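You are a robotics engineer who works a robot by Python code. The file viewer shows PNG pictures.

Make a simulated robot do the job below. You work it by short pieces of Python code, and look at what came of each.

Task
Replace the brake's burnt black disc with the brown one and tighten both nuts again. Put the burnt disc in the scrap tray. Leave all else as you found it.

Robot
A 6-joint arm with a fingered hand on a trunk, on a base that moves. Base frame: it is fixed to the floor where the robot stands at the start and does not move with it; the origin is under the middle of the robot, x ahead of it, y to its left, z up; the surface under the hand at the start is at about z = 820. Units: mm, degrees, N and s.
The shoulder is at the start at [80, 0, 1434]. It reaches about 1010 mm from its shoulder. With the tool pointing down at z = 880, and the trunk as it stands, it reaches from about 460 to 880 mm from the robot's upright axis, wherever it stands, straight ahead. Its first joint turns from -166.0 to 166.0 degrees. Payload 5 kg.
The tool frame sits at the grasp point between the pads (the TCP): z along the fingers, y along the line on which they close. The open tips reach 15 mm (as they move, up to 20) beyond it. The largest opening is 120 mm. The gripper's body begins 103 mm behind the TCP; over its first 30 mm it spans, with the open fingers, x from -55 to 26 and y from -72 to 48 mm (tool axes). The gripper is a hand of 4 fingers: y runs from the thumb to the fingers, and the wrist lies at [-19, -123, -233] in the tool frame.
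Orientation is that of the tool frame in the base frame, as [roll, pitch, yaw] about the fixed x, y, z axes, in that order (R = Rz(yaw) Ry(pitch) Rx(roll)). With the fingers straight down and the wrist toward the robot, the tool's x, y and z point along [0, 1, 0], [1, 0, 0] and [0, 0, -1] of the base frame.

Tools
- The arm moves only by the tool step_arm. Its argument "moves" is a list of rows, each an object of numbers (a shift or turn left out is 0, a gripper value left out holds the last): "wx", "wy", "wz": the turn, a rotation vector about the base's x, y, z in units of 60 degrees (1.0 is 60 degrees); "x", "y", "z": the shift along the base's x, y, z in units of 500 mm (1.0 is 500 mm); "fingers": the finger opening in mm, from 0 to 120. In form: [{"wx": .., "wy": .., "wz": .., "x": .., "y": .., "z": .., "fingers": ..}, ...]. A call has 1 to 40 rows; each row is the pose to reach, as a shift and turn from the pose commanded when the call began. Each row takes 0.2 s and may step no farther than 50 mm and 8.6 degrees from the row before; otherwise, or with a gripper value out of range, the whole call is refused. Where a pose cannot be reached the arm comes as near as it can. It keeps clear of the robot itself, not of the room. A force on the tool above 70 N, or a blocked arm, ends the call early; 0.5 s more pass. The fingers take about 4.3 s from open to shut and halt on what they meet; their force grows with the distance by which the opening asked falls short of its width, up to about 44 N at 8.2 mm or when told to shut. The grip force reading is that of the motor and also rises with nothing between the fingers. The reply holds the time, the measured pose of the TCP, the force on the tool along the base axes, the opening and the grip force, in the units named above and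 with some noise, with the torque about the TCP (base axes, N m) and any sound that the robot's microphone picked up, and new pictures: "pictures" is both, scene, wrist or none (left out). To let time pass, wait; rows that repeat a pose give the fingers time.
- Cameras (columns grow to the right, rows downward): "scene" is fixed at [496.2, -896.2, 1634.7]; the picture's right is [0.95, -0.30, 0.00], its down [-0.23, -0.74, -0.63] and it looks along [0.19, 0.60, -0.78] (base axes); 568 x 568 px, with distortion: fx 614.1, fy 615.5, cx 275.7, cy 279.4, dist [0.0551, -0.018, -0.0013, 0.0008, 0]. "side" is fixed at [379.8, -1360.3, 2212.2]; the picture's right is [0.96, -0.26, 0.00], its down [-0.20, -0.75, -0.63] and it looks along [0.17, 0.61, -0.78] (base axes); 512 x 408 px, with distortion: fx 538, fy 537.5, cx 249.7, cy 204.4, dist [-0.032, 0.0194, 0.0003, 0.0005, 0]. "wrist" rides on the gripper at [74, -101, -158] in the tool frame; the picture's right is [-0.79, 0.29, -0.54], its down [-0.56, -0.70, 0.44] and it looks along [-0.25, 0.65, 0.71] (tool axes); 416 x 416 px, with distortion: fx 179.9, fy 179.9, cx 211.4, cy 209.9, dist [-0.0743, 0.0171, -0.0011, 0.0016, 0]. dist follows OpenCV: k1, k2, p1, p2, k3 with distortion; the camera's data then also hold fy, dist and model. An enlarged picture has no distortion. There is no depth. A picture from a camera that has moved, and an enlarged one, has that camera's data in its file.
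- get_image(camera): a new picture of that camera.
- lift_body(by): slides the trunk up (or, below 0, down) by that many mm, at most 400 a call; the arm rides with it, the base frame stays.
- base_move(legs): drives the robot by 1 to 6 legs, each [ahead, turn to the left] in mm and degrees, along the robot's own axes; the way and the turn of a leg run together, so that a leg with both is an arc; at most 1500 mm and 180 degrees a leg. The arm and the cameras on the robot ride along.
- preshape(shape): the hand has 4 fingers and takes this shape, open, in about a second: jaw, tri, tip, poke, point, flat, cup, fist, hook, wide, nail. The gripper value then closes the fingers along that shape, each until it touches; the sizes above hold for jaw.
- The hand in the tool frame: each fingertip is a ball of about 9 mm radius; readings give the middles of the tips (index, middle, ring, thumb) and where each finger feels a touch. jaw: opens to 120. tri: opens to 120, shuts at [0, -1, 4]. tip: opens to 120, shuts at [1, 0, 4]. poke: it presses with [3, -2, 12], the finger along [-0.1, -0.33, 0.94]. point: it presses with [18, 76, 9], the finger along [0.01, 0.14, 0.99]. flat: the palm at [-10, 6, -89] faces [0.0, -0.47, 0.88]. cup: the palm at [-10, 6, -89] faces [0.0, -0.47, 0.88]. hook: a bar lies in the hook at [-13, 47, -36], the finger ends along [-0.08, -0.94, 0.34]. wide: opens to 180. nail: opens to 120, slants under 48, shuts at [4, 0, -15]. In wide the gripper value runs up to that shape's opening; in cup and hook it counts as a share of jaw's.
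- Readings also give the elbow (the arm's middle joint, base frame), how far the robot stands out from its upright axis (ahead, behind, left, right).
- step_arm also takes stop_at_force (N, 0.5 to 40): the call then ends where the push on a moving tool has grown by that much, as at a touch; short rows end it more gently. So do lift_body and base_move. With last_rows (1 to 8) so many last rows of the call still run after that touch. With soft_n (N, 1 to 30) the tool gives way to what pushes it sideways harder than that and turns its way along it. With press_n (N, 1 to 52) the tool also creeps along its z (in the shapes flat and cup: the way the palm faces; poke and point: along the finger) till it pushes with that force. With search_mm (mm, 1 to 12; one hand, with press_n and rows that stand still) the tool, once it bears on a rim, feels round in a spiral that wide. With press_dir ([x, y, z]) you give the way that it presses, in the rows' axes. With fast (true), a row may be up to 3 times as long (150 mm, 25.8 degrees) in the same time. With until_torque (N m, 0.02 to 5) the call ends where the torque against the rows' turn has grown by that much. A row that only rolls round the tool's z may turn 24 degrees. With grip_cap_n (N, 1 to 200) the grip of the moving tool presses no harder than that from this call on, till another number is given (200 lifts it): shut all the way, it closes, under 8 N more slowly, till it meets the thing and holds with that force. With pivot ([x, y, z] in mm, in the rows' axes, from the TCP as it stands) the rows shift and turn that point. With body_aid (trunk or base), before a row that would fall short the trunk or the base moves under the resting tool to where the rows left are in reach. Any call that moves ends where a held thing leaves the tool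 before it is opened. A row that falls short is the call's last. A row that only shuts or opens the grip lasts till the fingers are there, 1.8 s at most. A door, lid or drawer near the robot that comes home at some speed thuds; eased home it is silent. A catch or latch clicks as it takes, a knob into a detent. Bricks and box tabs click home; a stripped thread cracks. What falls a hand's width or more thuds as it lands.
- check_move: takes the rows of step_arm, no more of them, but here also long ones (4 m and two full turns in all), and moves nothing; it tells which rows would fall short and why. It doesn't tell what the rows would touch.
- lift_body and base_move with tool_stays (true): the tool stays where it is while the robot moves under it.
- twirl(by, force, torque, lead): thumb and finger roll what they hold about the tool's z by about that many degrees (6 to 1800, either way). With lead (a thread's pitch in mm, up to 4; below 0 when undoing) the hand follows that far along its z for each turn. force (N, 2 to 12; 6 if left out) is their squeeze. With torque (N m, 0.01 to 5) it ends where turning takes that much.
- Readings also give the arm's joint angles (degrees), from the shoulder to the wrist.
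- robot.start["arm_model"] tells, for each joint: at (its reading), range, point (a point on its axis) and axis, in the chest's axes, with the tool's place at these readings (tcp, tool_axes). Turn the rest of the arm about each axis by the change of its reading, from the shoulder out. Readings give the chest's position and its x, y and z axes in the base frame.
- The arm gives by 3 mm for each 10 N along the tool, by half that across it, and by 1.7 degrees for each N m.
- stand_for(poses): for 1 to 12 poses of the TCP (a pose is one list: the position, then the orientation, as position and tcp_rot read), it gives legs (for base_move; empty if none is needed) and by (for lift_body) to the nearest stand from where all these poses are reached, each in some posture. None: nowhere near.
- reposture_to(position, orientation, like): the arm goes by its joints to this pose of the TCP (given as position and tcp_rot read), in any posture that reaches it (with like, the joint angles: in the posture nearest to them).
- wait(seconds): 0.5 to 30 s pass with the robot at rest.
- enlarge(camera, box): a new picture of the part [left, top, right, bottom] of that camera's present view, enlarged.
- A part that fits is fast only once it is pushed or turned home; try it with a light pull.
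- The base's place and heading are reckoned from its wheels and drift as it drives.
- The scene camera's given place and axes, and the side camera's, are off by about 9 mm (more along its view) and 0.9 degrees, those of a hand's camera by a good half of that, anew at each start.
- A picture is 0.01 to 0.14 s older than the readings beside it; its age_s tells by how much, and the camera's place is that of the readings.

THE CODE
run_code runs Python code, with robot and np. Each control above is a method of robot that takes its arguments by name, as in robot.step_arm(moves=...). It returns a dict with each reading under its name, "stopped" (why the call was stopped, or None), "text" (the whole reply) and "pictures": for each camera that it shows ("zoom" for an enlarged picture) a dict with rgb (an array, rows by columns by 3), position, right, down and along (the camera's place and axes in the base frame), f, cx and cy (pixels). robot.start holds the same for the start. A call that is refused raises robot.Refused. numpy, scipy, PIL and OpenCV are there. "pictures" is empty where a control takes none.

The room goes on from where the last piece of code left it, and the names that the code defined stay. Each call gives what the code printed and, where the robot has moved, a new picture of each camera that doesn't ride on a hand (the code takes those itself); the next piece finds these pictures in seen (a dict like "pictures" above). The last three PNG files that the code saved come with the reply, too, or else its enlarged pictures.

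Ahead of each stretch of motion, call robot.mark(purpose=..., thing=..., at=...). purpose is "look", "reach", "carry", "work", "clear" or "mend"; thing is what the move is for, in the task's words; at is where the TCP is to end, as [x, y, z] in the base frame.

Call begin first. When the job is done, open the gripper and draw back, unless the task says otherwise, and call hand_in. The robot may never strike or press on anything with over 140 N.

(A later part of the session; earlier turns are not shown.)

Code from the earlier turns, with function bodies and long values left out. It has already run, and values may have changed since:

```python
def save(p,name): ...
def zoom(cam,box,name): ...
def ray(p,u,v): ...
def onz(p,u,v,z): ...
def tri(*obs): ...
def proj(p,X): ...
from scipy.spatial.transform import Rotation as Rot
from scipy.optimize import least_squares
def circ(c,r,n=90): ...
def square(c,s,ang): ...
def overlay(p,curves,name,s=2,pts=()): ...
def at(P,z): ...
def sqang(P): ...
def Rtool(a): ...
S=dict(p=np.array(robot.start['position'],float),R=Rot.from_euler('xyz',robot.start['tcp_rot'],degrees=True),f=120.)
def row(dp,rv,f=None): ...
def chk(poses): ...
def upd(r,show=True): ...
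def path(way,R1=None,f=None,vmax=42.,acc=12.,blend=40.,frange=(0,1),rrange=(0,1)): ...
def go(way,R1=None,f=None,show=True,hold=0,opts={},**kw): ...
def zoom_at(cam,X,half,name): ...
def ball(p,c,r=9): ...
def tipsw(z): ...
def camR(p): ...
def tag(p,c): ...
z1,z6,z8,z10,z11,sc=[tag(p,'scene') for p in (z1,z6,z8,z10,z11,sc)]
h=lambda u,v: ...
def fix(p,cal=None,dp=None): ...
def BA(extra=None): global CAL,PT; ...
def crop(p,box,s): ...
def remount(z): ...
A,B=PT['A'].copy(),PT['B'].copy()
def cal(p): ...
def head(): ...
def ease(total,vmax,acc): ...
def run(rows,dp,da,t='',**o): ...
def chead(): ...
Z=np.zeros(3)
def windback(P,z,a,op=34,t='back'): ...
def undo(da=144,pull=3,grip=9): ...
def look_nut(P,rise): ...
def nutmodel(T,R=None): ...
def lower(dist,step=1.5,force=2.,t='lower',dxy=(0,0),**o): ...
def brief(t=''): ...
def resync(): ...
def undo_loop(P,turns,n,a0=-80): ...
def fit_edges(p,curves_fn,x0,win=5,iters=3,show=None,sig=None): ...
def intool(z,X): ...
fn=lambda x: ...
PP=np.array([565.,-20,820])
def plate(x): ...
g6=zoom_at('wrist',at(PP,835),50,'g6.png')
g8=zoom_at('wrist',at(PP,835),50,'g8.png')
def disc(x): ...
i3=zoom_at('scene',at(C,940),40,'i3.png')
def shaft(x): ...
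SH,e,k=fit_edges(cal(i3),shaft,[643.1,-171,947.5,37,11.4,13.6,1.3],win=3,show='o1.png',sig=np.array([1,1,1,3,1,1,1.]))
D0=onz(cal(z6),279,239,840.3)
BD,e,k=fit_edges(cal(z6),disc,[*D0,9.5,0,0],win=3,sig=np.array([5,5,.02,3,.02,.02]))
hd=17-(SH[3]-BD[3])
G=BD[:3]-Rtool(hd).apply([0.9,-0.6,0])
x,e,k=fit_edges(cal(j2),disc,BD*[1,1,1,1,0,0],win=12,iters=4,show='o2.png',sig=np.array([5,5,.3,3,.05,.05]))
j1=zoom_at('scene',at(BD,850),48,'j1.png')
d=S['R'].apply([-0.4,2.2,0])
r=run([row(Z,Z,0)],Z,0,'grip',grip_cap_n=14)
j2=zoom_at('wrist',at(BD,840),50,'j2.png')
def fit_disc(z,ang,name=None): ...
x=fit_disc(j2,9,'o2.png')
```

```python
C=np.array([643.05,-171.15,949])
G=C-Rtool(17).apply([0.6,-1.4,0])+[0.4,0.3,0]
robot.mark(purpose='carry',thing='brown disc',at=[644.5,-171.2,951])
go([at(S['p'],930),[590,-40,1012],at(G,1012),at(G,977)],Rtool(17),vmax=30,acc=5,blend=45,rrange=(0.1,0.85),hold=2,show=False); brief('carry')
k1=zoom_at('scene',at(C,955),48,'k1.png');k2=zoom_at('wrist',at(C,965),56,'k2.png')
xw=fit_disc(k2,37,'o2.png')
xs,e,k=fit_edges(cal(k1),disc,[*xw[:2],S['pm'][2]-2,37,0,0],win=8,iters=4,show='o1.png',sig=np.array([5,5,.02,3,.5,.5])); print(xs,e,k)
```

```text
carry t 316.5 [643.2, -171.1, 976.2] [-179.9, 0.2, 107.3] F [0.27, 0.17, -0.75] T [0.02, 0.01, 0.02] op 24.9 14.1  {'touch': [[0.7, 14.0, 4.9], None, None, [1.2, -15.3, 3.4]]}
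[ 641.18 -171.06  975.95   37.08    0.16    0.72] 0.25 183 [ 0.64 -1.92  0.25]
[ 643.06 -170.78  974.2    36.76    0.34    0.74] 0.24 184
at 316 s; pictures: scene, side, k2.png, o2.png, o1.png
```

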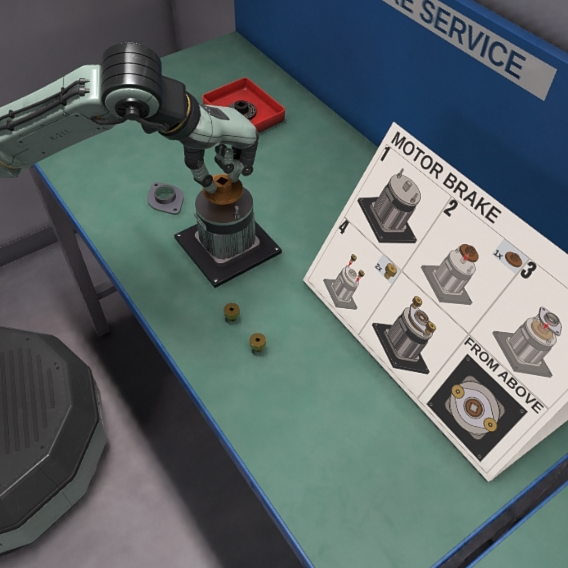

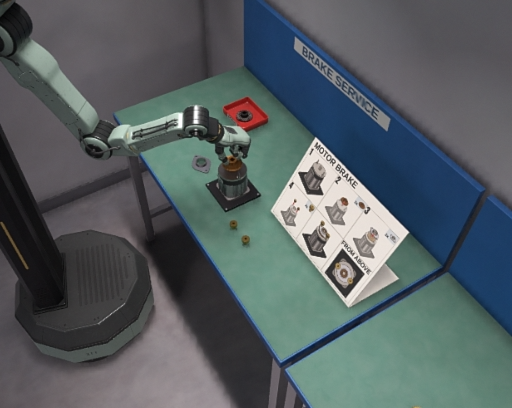

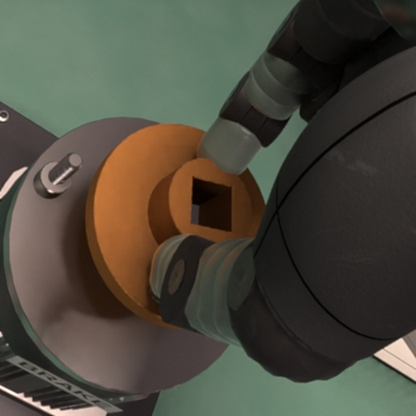

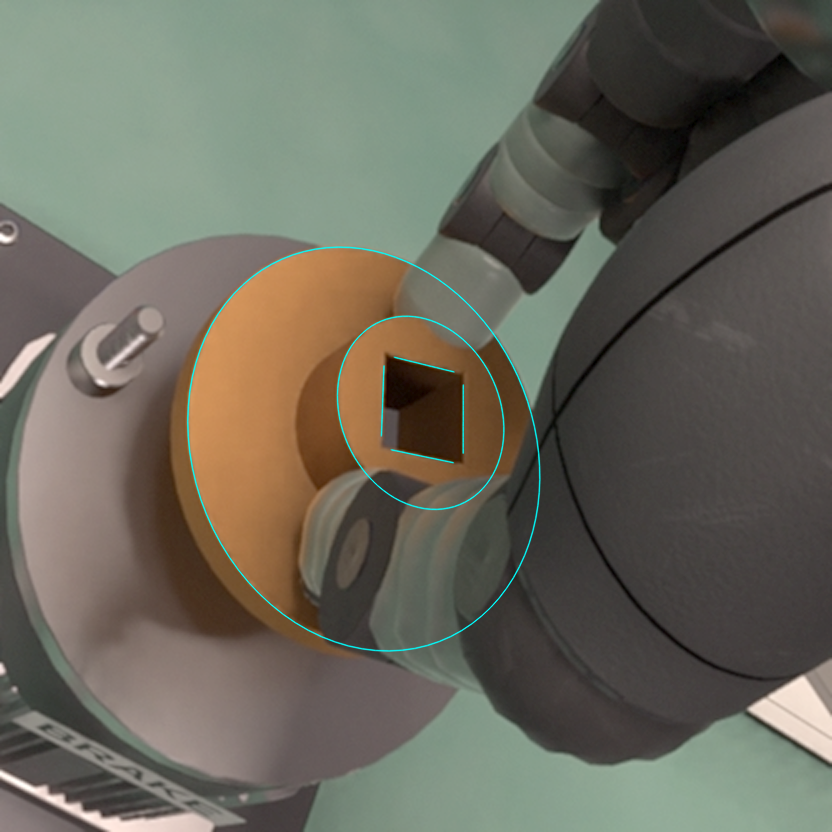

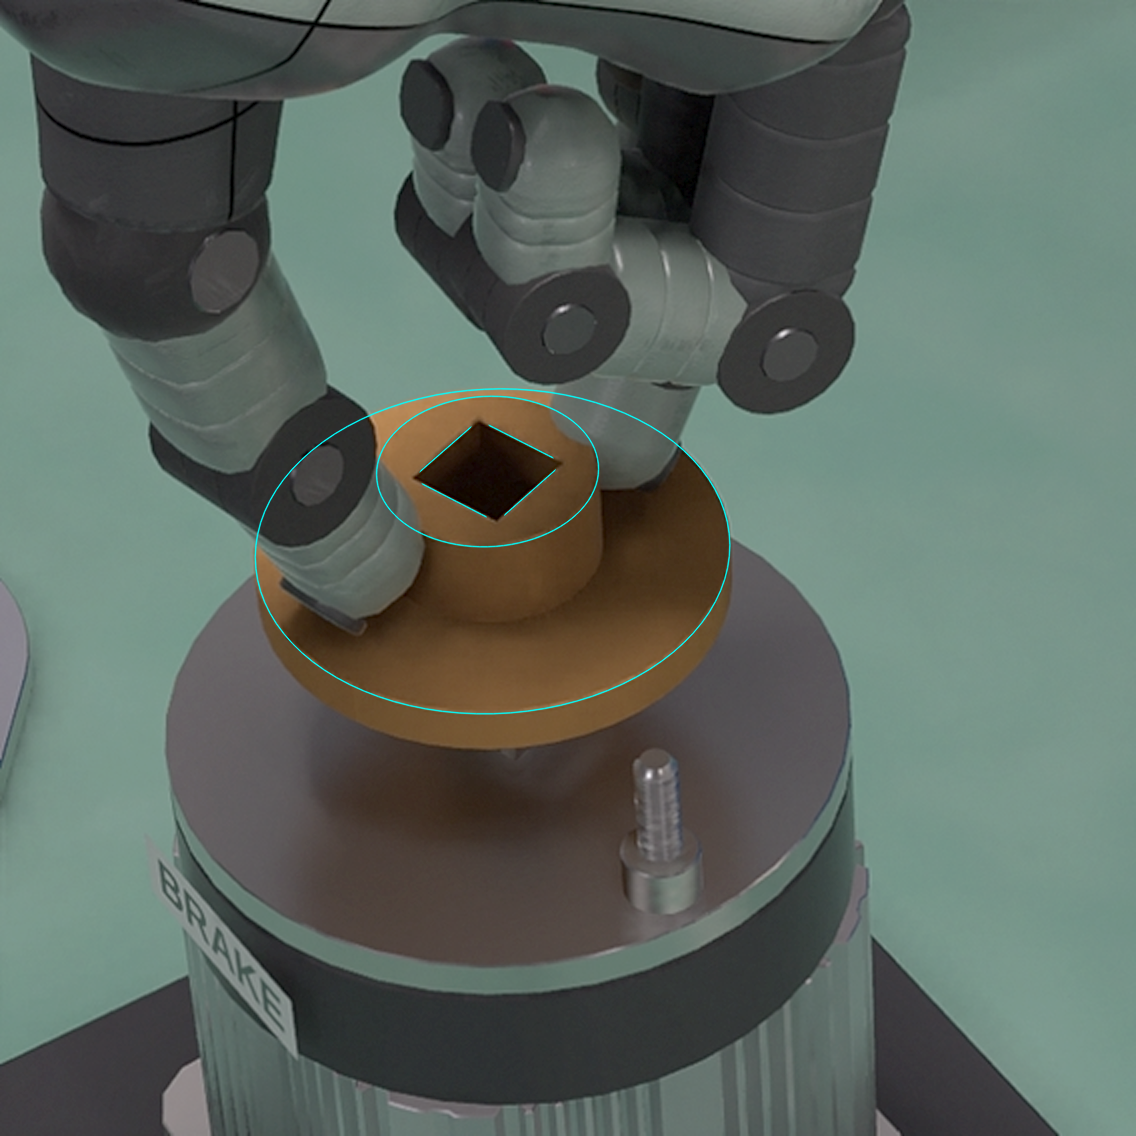

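```python
def stat(x): # x: z of motor top, r of motor top, z of spacer, r spacer, z stud top, r stud top
    return [circ(at(C,x[0]),x[1],120)]+[c for P in (A,B) for c in (circ(at(P,x[2]),x[3],40),circ(at(P,x[4]),x[5],20))]
ST,e,k=fit_edges(cal(i3),stat,[928.6,47.7,935.6,5.4,954,2],win=3,show='o1.png',sig=np.array([1,.5,1,.3,1,.2])); print(ST,e,k)
def register(z,name=None,win=10):
    p=cal(z); f=lambda d:[c+d for c in stat(ST)]
    d,e,k=fit_edges(p,f,[0,0,0],win=win,iters=4,show=name,sig=np.array([1,1,1.])); print('reg',d,e,k)
    q=dict(p); q['position']=p['position']-d; return q,d
q,d=register(k2,'o2.png')
def fuse(qw,Xw,ps,Xs): return tri((qw,*proj(qw,Xw)[0]),(ps,*proj(ps,Xs)[0]))
print(xw[:3]-d); X,e=fuse(q,xw[:3]-d,cal(k1),xs[:3]); print(X,e,'shaft',SH[:3],'cmd',S['p'])
```

```text
[928.17  47.83 935.77   5.34 952.65   1.92] 0.27 205
reg [-0.83 -0.46 -0.2 ] 0.52 145
[ 642.01 -170.6   976.15]
[ 643.09 -171.01  974.45] [0.1, 0.1] shaft [ 642.94 -171.21  948.71] cmd [ 644.96 -171.01  977.  ]
at 316 s; pictures: o1.png, o2.png
```

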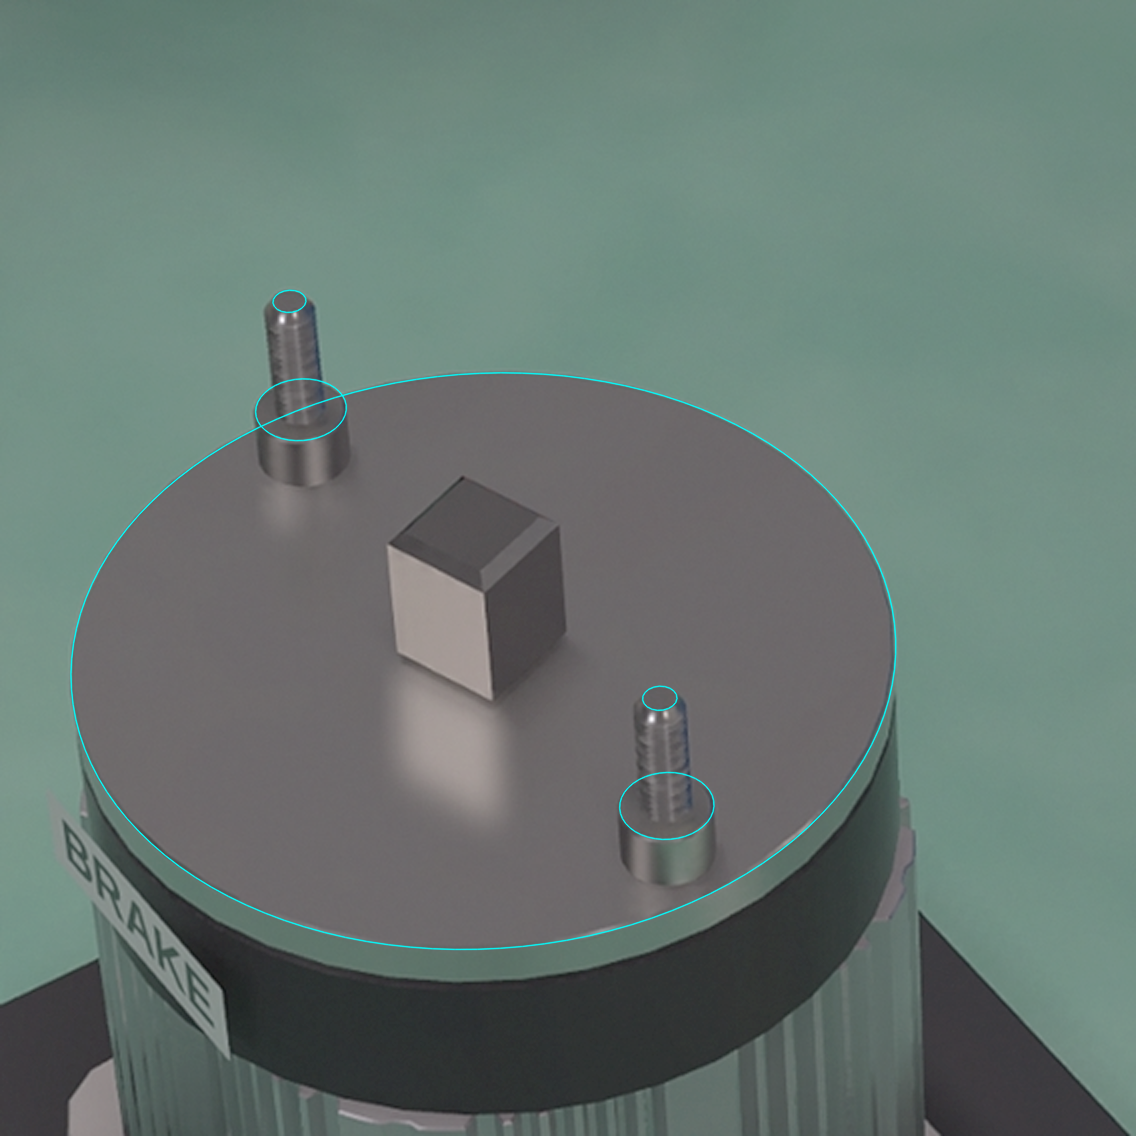

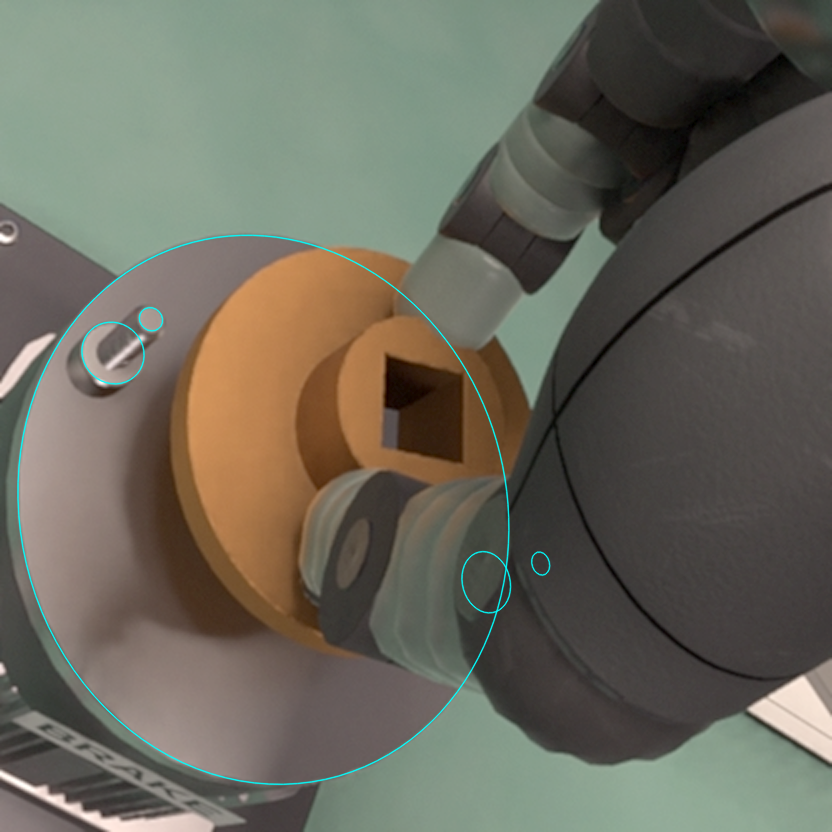

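```python
r=lower(29,1.5,6.0)
k3=zoom_at('scene',at(C,945),48,'k3.png');k4=zoom_at('wrist',at(C,945),50,'k4.png')
xw=fit_disc(k4,37)
xs,e,k=fit_edges(cal(k3),disc,[*C[:2],S['pm'][2]-2,37,0,0],win=8,iters=4,sig=np.array([.02,.02,5,3,.5,.5])); print(xs,e,k)
overlay(cal(k3),disc([643,-171.1,949,37.3,0.5,0]),'o1.png')
```

```text
lower t 321.3 [644.0, -170.4, 950.9] [179.7, 0.1, 107.2] F [-0.5, -0.1, 0.6] T [0.01, -0.08, 0.0] op 24.9 13.7 stopped in row 20: the force on the tool changed by as much as was asked; the commanded pose now lies on the r {'touch': [[1.4, 15.2, 6.7], None, None, [1.1, -15.1, 3.6]]}
[ 641.8  -170.35  950.58   37.2     0.43   -0.16] 0.24 176 [ 0.7  -2.09  0.31]
[ 643.24 -171.15  948.98   36.84    0.58    0.07] 0.24 178
at 321 s; pictures: scene, side, k3.png, k4.png, o1.png
```

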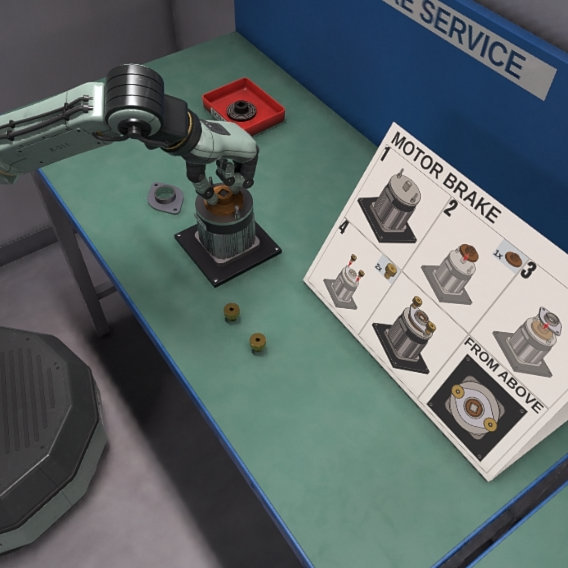

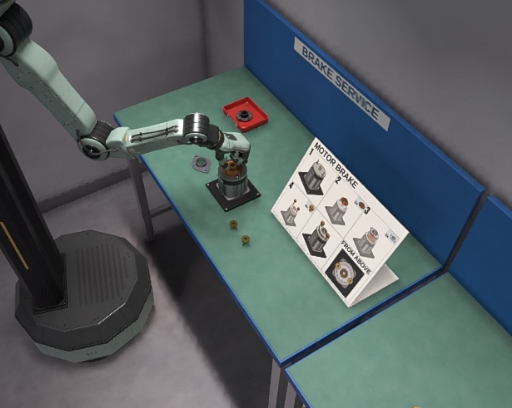

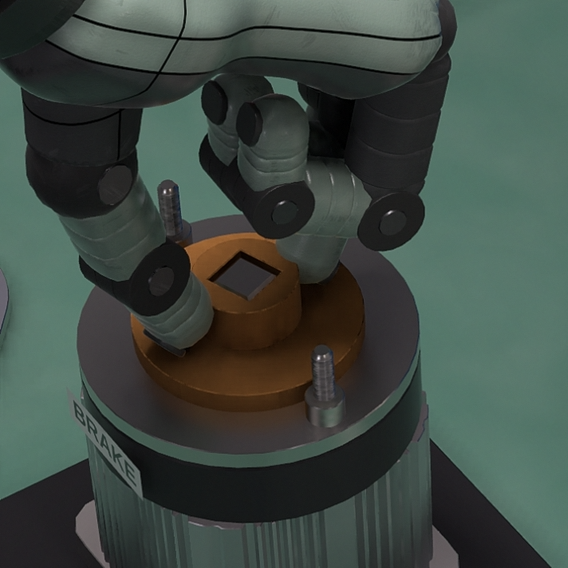

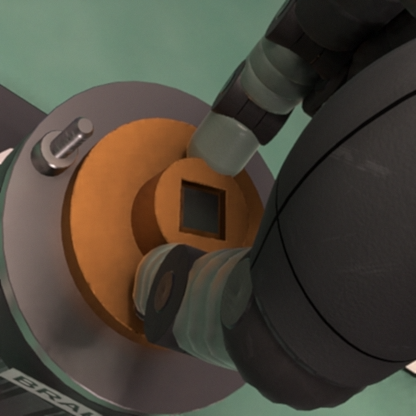

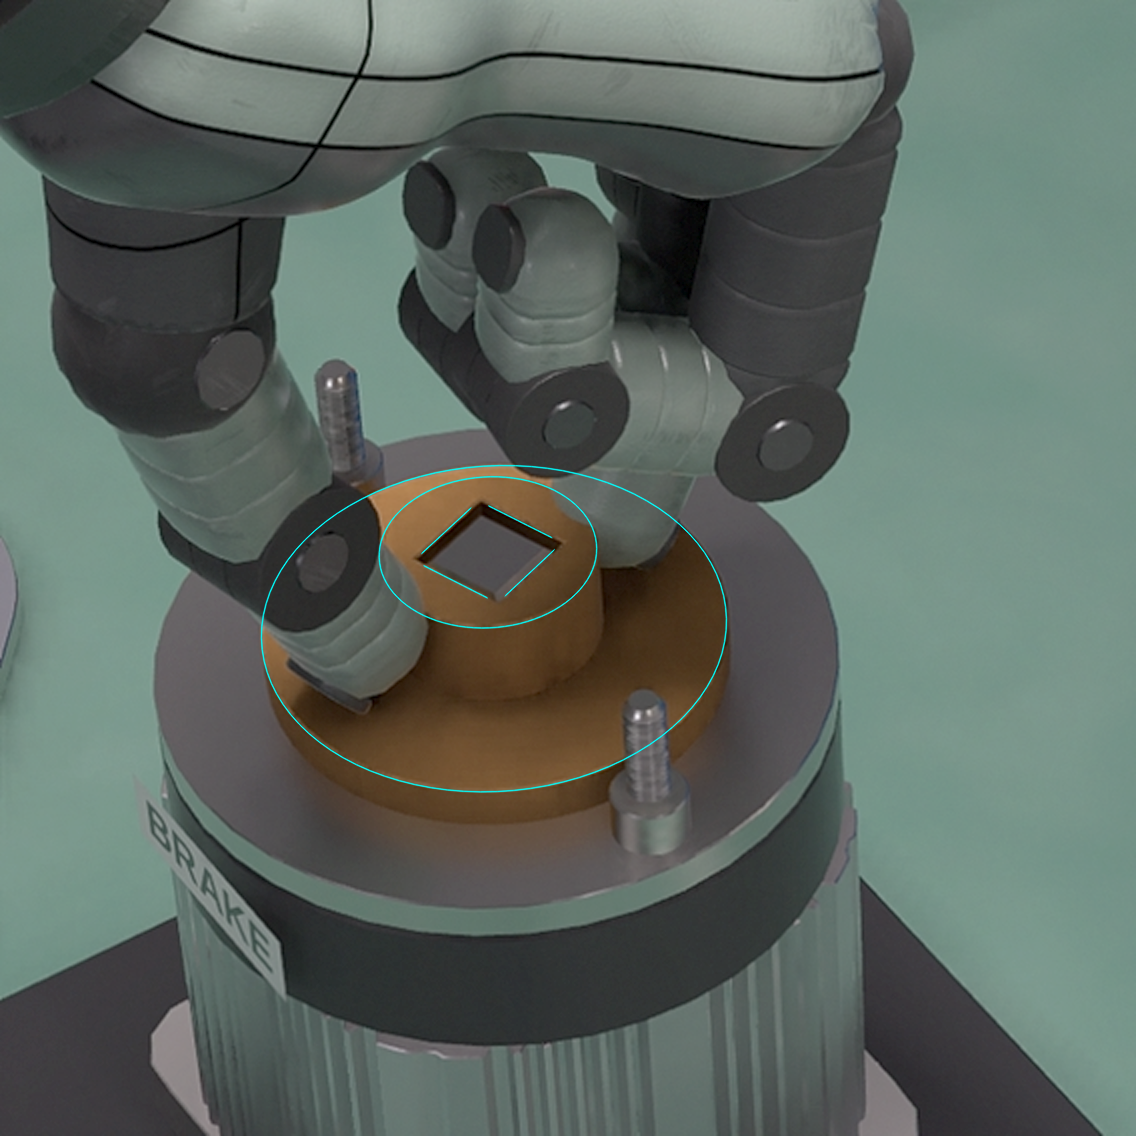

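```python
robot.mark(purpose='clear',thing='brown disc',at=[644,-171,1000])
run([row(Z,Z,45)],Z,0,'open')
robot.mark(purpose='reach',thing='brake plate',at=[565,-20,840.5])
go([at(S['p'],1002),at(PP,995),at(PP,853)],vmax=28,acc=6,blend=35,hold=1,show=False); brief('reach'); print(S['r']['fingertips'])
m1=zoom_at('scene',at(PP,835),48,'m1.png');m2=zoom_at('wrist',at(PP,835),50,'m2.png')
def fit_plate(z,zt,name=None):
    x0=z['tp']+z['tR'].apply([0.5,-.6,zt])
    x,e,k=fit_edges(cal(z),plate,[*x0,106,0,0],win=10,iters=4,show=name,sig=np.array([5,5,.5,3,.5,.5])); print(x,e,k,intool(z,x[:3])); return x
x0=fit_plate(g6,4.5); x0=fit_plate(g8,4.5); x=fit_plate(m2,17,'o2.png')
m3=zoom_at('scene',at(C,940),40,'m3.png')
```

```text
open t 323.0 [644.1, -170.5, 950.6] [179.8, 0.1, 107.2] F [-0.2, -0.2, 0.51] T [-0.02, -0.03, -0.01] op 48.3 0.2  {}
reach t 326.4 [563.9, -20.0, 852.9] [-179.9, 0.1, 107.0] F [-0.9, -0.1, -0.4] T [-0.01, 0.01, -0.01] op 47.5 0.1  {}
[[-0.1, 32.8, 3.1], [-10.7, -3.5, -56.0], [-32.8, -9.7, -66.3], [0.0, -33.2, 3.3]]
[561.93 -19.75 836.23 103.77  -1.29   0.14] 0.24 165 [ 0.84 -0.74  4.37]
[561.65 -19.74 836.55 104.07  -0.72  -0.45] 0.26 201 [ 0.96 -1.1   3.85]
[562.11 -19.77 837.21 103.79  -0.74  -0.03] 0.25 201 [ 0.76 -1.61 15.69]
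at 326 s; pictures: scene, side, m2.png, o2.png, m3.png
```

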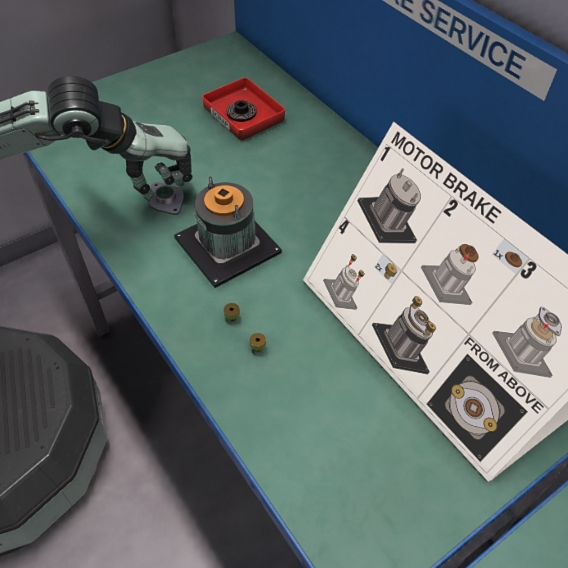

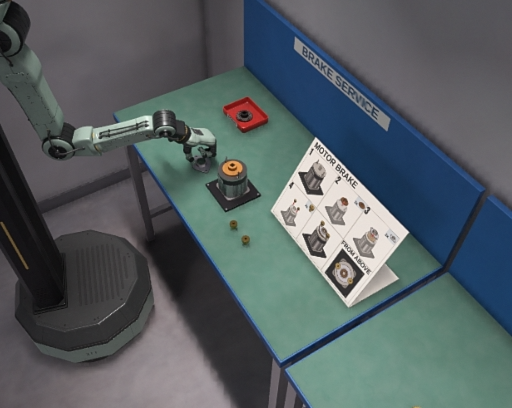

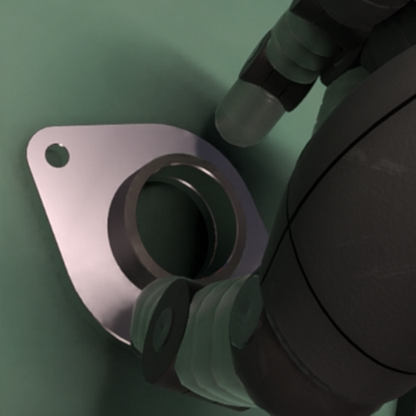

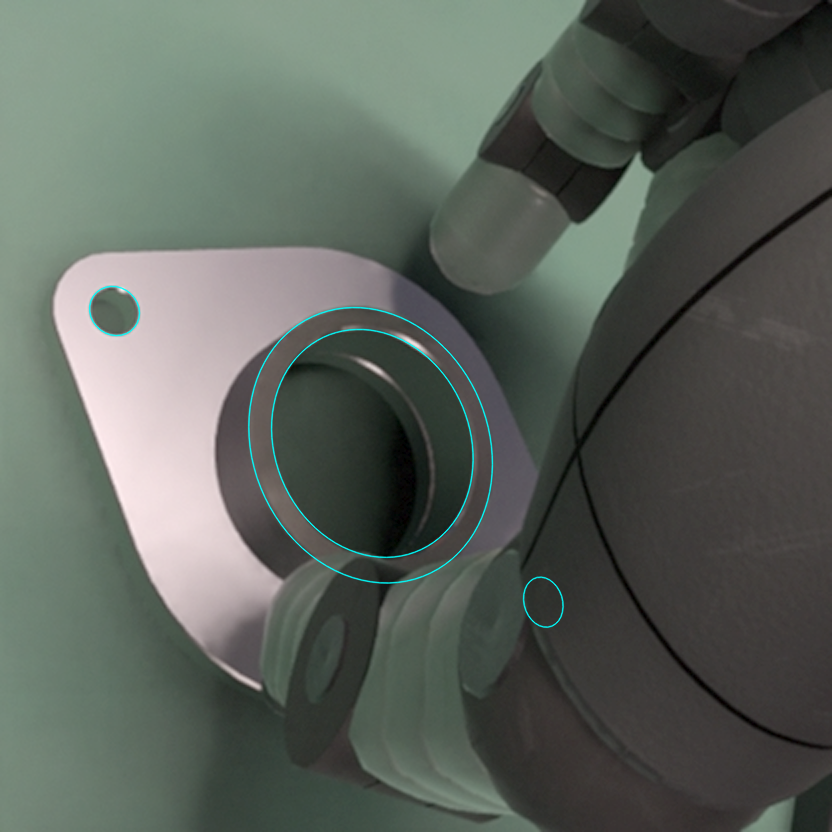

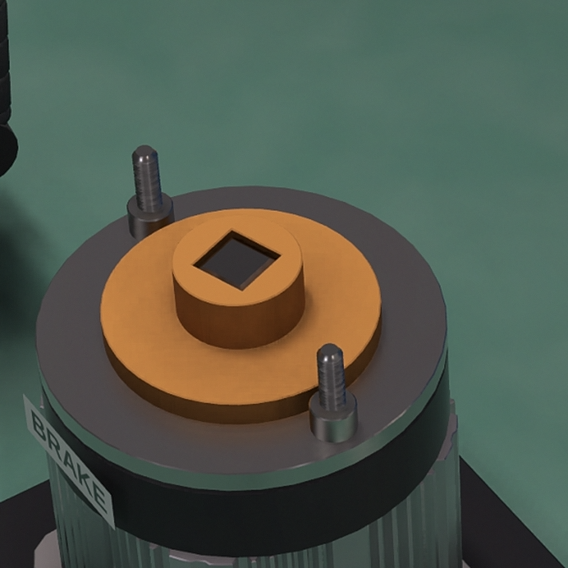

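```python
d=S['R'].apply([-0.2,-0.6,0])
go([S['p']+d+[0,0,-12.0]],f=42,vmax=2.5,acc=2,opts=dict(stop_at_force=2.5),show=False); brief('down'); print(S['r']['fingertips'])
m2=zoom_at('wrist',at(PP,835),50,'m2.png'); x=fit_plate(m2,4.3,'o2.png')
m1=zoom_at('scene',at(PP,835),48,'m1.png')
```

```text
down t 328.1 [563.7, -20.8, 841.4] [-180.0, 0.1, 107.0] F [0.2, 0.2, -0.3] T [0.01, 0.0, -0.02] op 43.7 0.1  {}
[[0.0, 30.3, 5.2], [-11.9, -5.0, -55.4], [-32.8, -9.7, -66.3], [0.0, -30.4, 3.2]]
[562.83 -19.89 837.63 103.74  -0.77  -0.16] 0.26 198 [ 1.13 -0.57  3.77]
at 328 s; pictures: scene, side, m2.png, o2.png, m1.png
```

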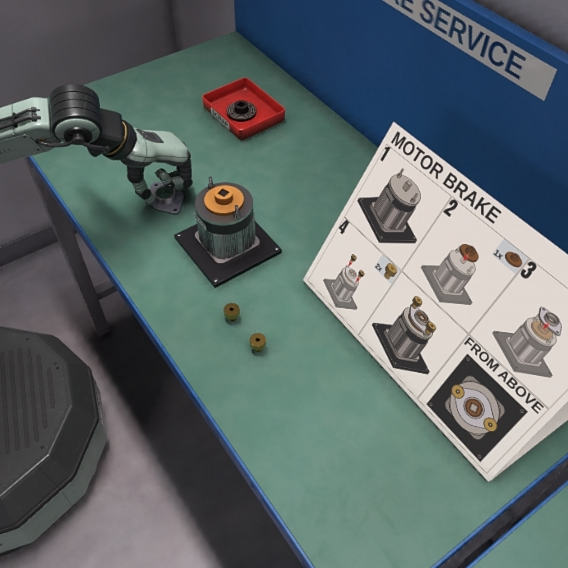

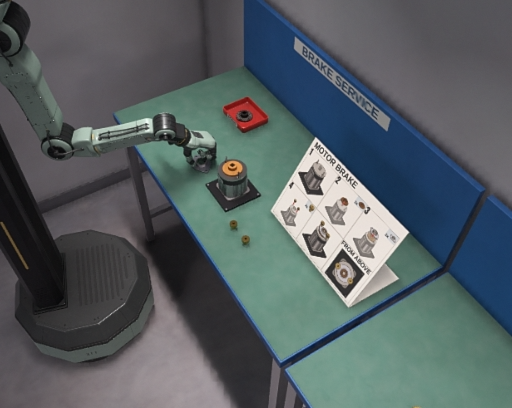

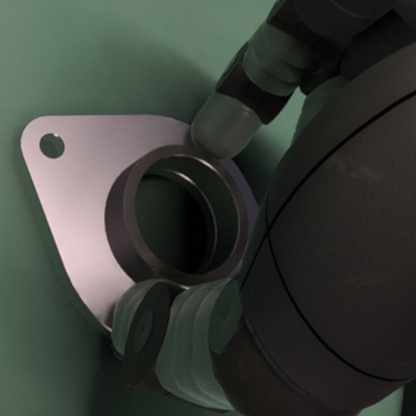

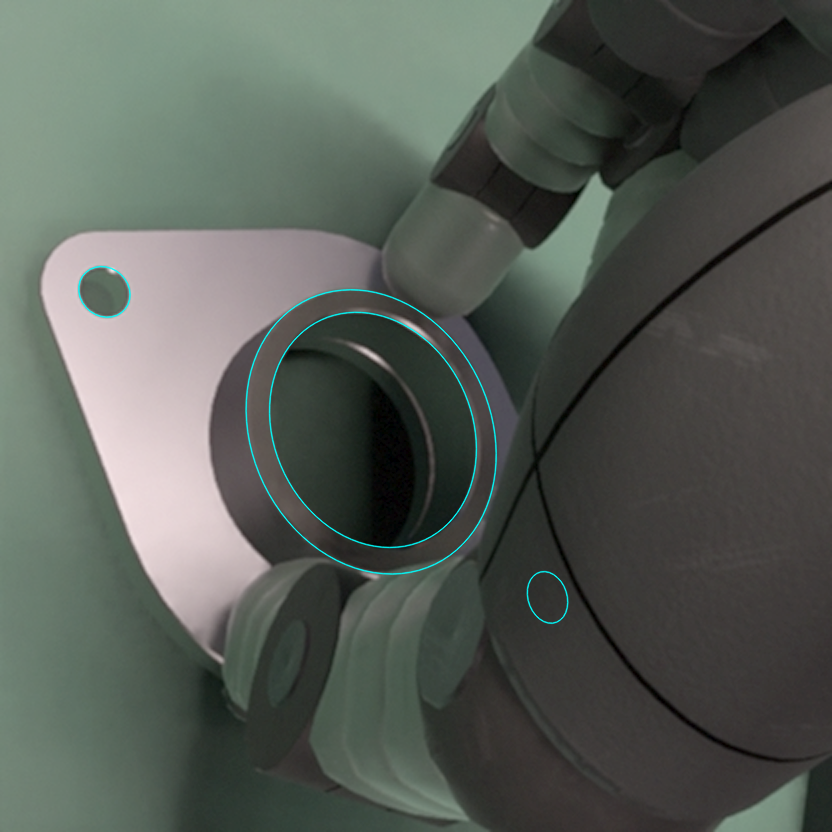

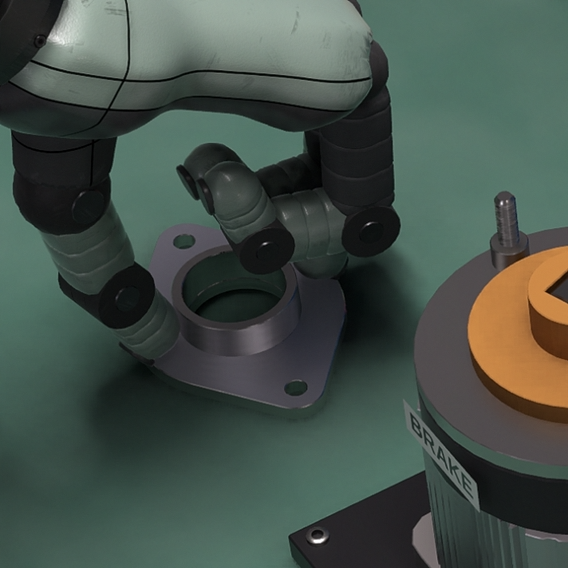

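```python
r=run([row(Z,Z,0)],Z,0,'grip',grip_cap_n=14); print(r['fingertips'])
m2=zoom_at('wrist',at(PP,835),50,'m2.png'); x=fit_plate(m2,4.3,'o2.png')
t=r['touch']; assert t[0] and t[3] and abs(t[0][1]-t[3][1]-40.5)<4 and t[3][2]<7
hp=chead()+106.9-x[3]; off=intool(m2,x[:3]); print(hp,off)
G=C-Rtool(hp).apply([off[0]-0.3,off[1]+0.5,0])+[1.2,0,0]
robot.mark(purpose='carry',thing='brake plate',at=[644.5,-171.5,956.5])
go([at(S['p'],1005),at(G,1005),at(G,979)],Rtool(hp),vmax=20,acc=3,blend=30,hold=2,show=False); brief('carry')
n1=zoom_at('scene',at(C,955),48,'n1.png');n2=zoom_at('wrist',at(C,965),56,'n2.png')
xw=fit_plate(n2,4.3,'o2.png')
xs,e,k=fit_edges(cal(n1),plate,[*xw[:2]+[1,0],xw[2],xw[3],0,0],win=8,iters=4,show='o1.png',sig=np.array([5,5,.01,3,.5,.5])); print(xs,e,k)
```

```text
grip t 329.4 [563.8, -20.9, 841.4] [-179.9, 0.1, 107.1] F [0.1, 0.01, 0.25] T [0.02, 0.0, 0.02] op 35.7 13.7  {'touch': [[0.1, 20.2, 5.3], None, None, [1.3, -19.7, 4.0]]}
[[-0.3, 26.1, 4.5], [-12.1, -4.1, -63.3], [-33.3, -7.5, -71.5], [-0.2, -26.6, 2.7]]
[562.58 -19.96 837.43 103.74  -0.97  -0.02] 0.25 182 [ 1.26 -0.88  3.97]
20.160683339107678 [ 1.26 -0.88  3.97]
STOPPED stopped in row 25: the held thing left the tool; the commanded pose is now the measured one
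carry t 334.8 [643.0, -173.1, 978.4] [-179.9, 0.4, 110.2] F [-0.22, -0.03, -0.16] T [-0.01, -0.01, -0.01] op 23.5 0.0 stopped in row 25: the held thing left the tool; the commanded pose is now the measured one {}
[ 642.27 -172.69  974.08  105.9     0.7    -0.01] 0.75 66 [ 0.66 -0.54  4.32]
[ 644.09 -172.78  974.08  108.3    -0.14    0.  ] 0.41 37
at 335 s; pictures: scene, side, n2.png, o2.png, o1.png
```

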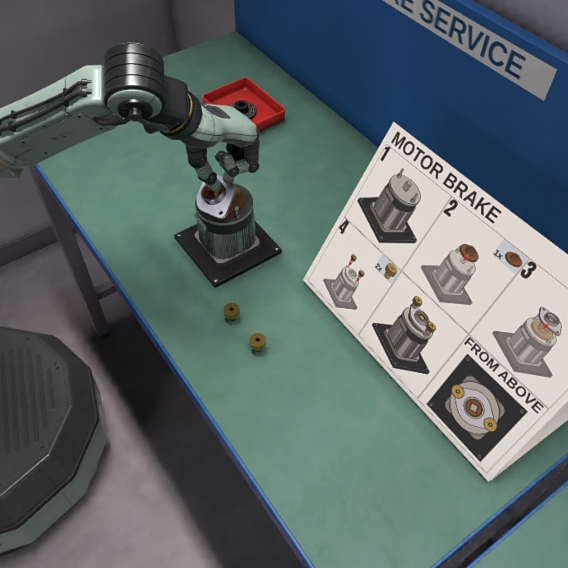

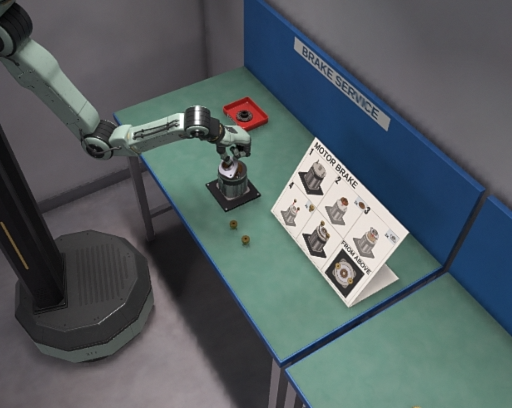

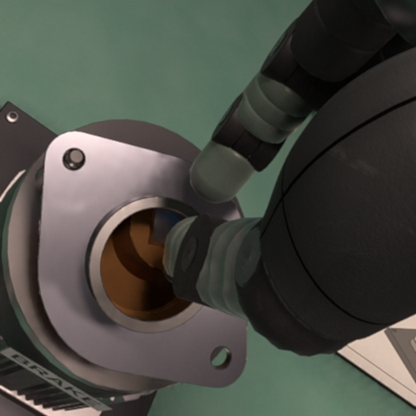

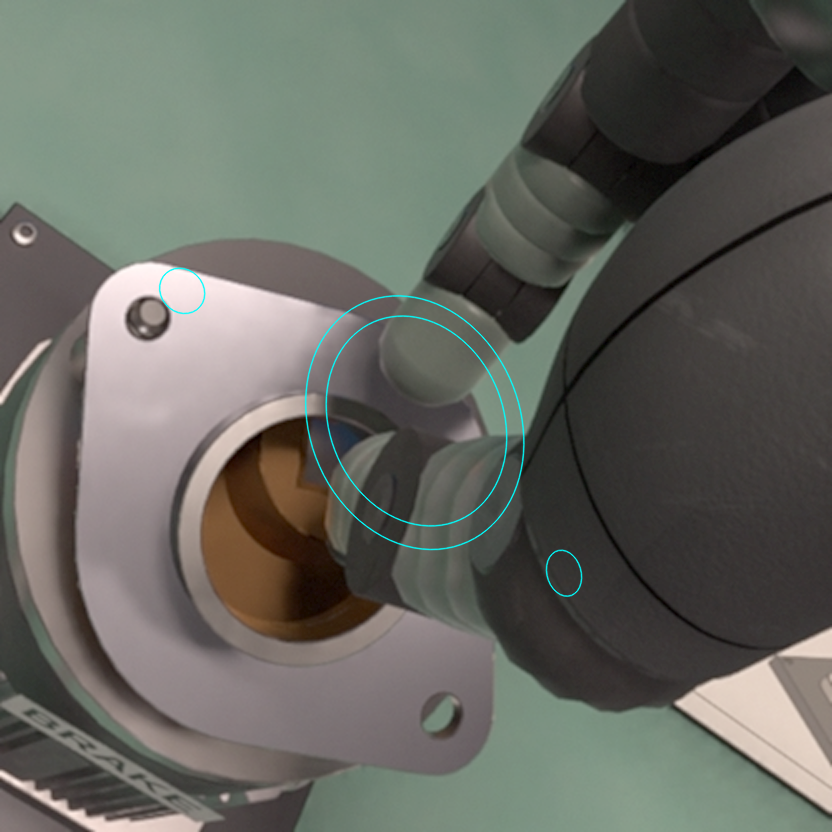

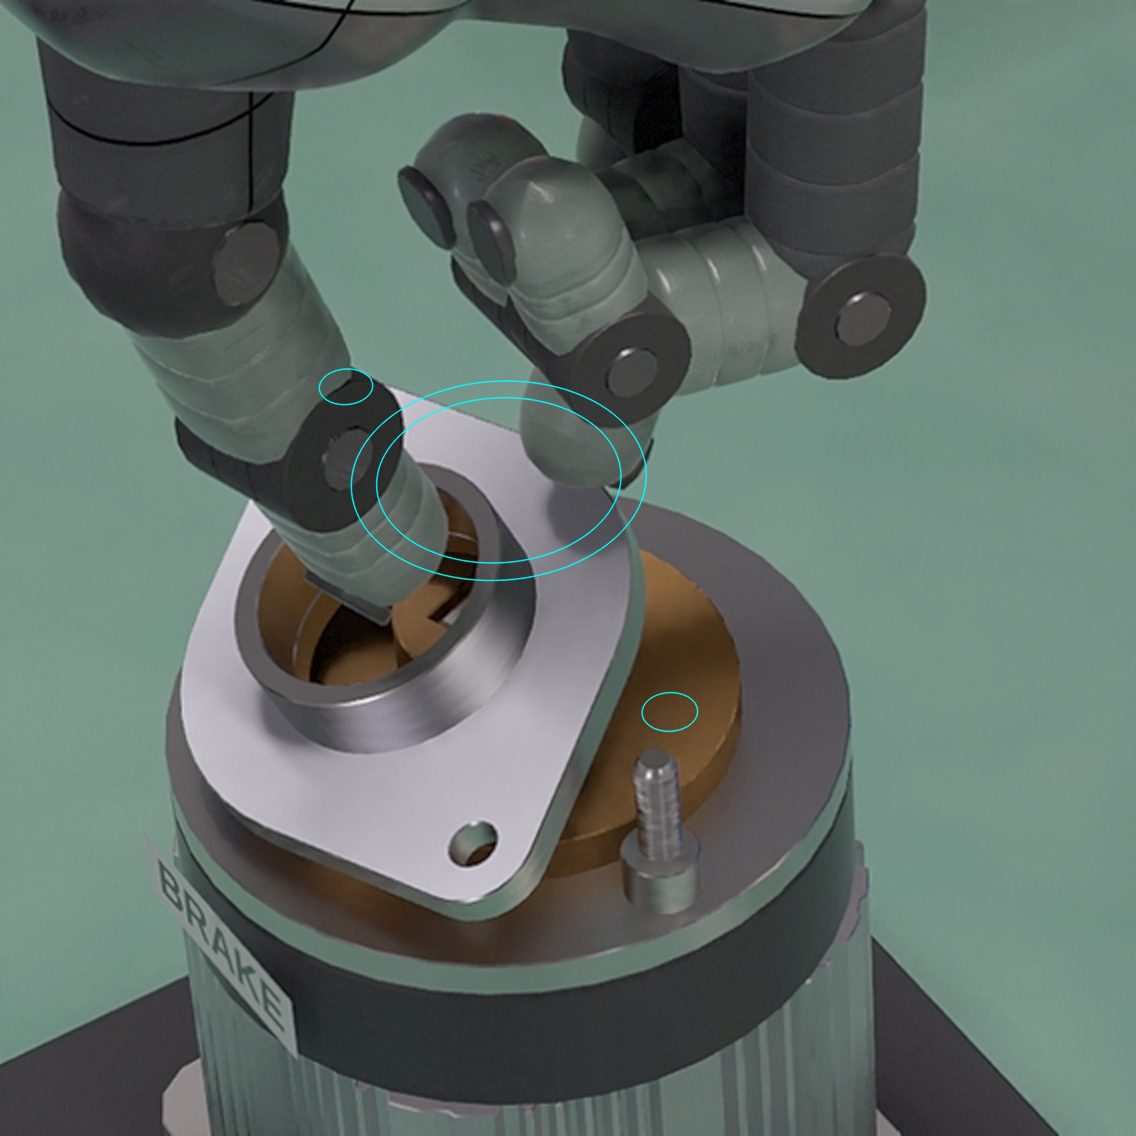

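```python
print(S['r']['text'])
S['p']=S['pm'].copy(); S['R']=S['Rm']
n1=zoom_at('scene',at(C,950)-[10,0,0],40,'n1.png');n2=zoom_at('wrist',at(C,955)-[10,0,0],56,'n2.png'); n3=zoom_at('side',at(C,950)-[10,0,0],30,'n3.png')
```

```text
time: 334.8
position: [643.0, -173.1, 978.4]
tcp_rot: [-179.9, 0.4, 110.2]
force: [0.0, 0.2, -0.2]
mean force: [-0.22, -0.03, -0.16]
torque: [-0.01, -0.01, -0.01]
opening: 23.5
grip_force: 0.0
shape: tip
fingertips: [[1.9, 16.8, 4.9], [-11.0, -4.2, -65.4], [-33.3, -6.5, -75.1], [0.2, -18.8, 1.6]]
joint angles: [27.0, 23.3, 0.0, 96.7, 26.0, -92.6, -39.8]
elbow: [254.2, -88.9, 1076.0]
joints allow a turn about the tool's z of: [120.0, -60.0]
trunk travel left (down, up): [-713.0, 127.0]
robot x, y, heading: [-1.4, -3.7, -0.3]
stands out: [703.0, 296.0, 338.0, 338.0]
chest position: [-0.6, -0.4, 1433.7]
chest axes: [[1.0, 0.0, -0.0001], [0.0, 1.0, 0.0001], [0.0001, -0.0001, 1.0]]
stopped in row 25: the held thing left the tool; the commanded pose is now the measured one
at 335 s; pictures: n1.png, n2.png, n3.png
```

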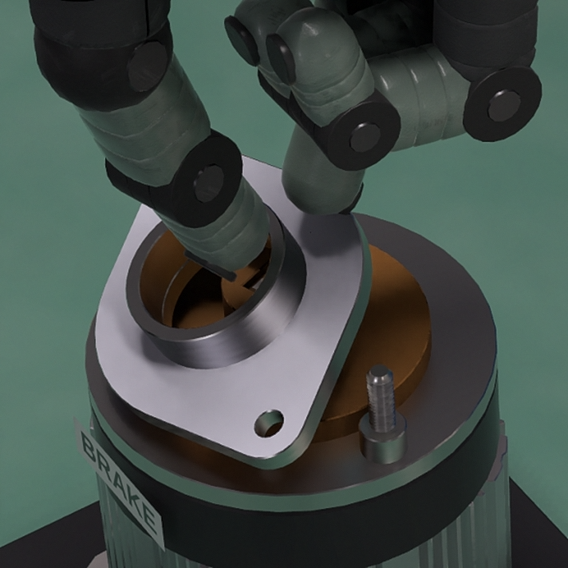

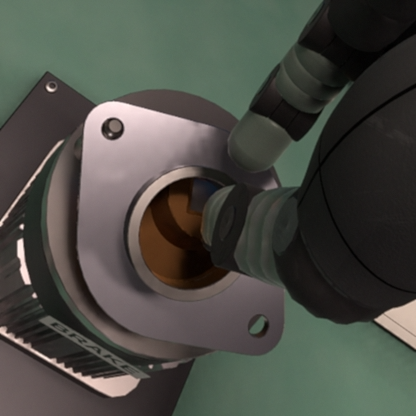

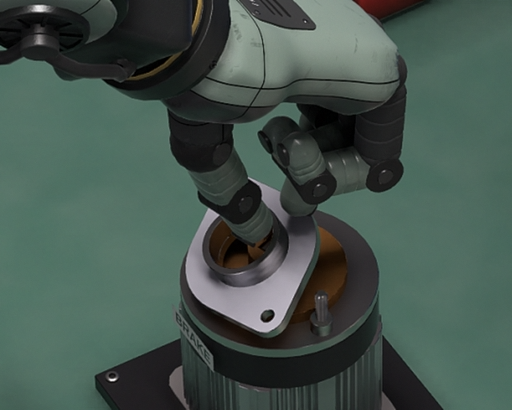

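```python
def RP(x): return Rot.from_rotvec([x[4],x[5],0],degrees=True)*Rot.from_rotvec([0,0,x[3]],degrees=True)
ps=cal(n1); pw=cal(n2)
def res(y):
    x=y[:6]; d=y[6:]; R=RP(x); T=x[:3]
    r=[proj(ps,T)[0]-[205,280],proj(ps,T+R.apply([-40,0,-12]))[0]-[269,423],
       proj(pw,T+d)[0]-[188,232],proj(pw,T+d+R.apply([-40,0,-12]))[0]-[258,325],proj(pw,T+d+R.apply([40,0,-12]))[0]-[112,128],
       proj(pw,at(A,952.65)+d)[0]-[114,126],proj(pw,PT['s4']+d)[0]-[52,87],d/1.5]
    return np.concatenate(r)
o=least_squares(res,[625,-172,955,90,0,-20,0,0,0]); print(o.x,o.fun)
x=o.x[:6]; q=dict(pw); q['position']=pw['position']-o.x[6:]
xs,e,k=fit_edges(ps,plate,x,win=6,iters=4,show='o1.png',sig=np.array([.5,.5,.02,3,3,3])); print(xs,e,k)
xw,e,k=fit_edges(q,plate,x,win=6,iters=4,show='o2.png',sig=np.array([.5,.5,.2,3,1,1])); print(xw,e,k)
print('normal',RP(xs).apply([0,0,1]),'holeA',xs[:3]+RP(xs).apply([40,0,-12]),'holeB',xs[:3]+RP(xs).apply([-40,0,-12]),'low',xs[:3]+RP(xs).apply([0,34,-16]))
```

```text
[ 624.41 -172.44  956.54   86.32   -3.3   -32.83   -0.49   -0.85   -0.34] [ 0.23 -2.4   0.69  1.43 -2.88 -0.42  0.81  0.45  1.17  1.58  1.36 -0.95
 -0.51 -1.16 -0.33 -0.57 -0.23]
[ 624.21 -172.31  956.54   85.18   -3.26  -37.52] 0.47 82
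[ 625.57 -172.56  956.59   86.98   -0.81  -28.49] 0.38 123
normal [-0.61  0.05  0.79] holeA [ 634.9  -133.09  946.98] holeB [ 628.13 -212.8   947.1 ] low [ 607.13 -170.91  923.1 ]
at 335 s; pictures: o1.png, o2.png
```

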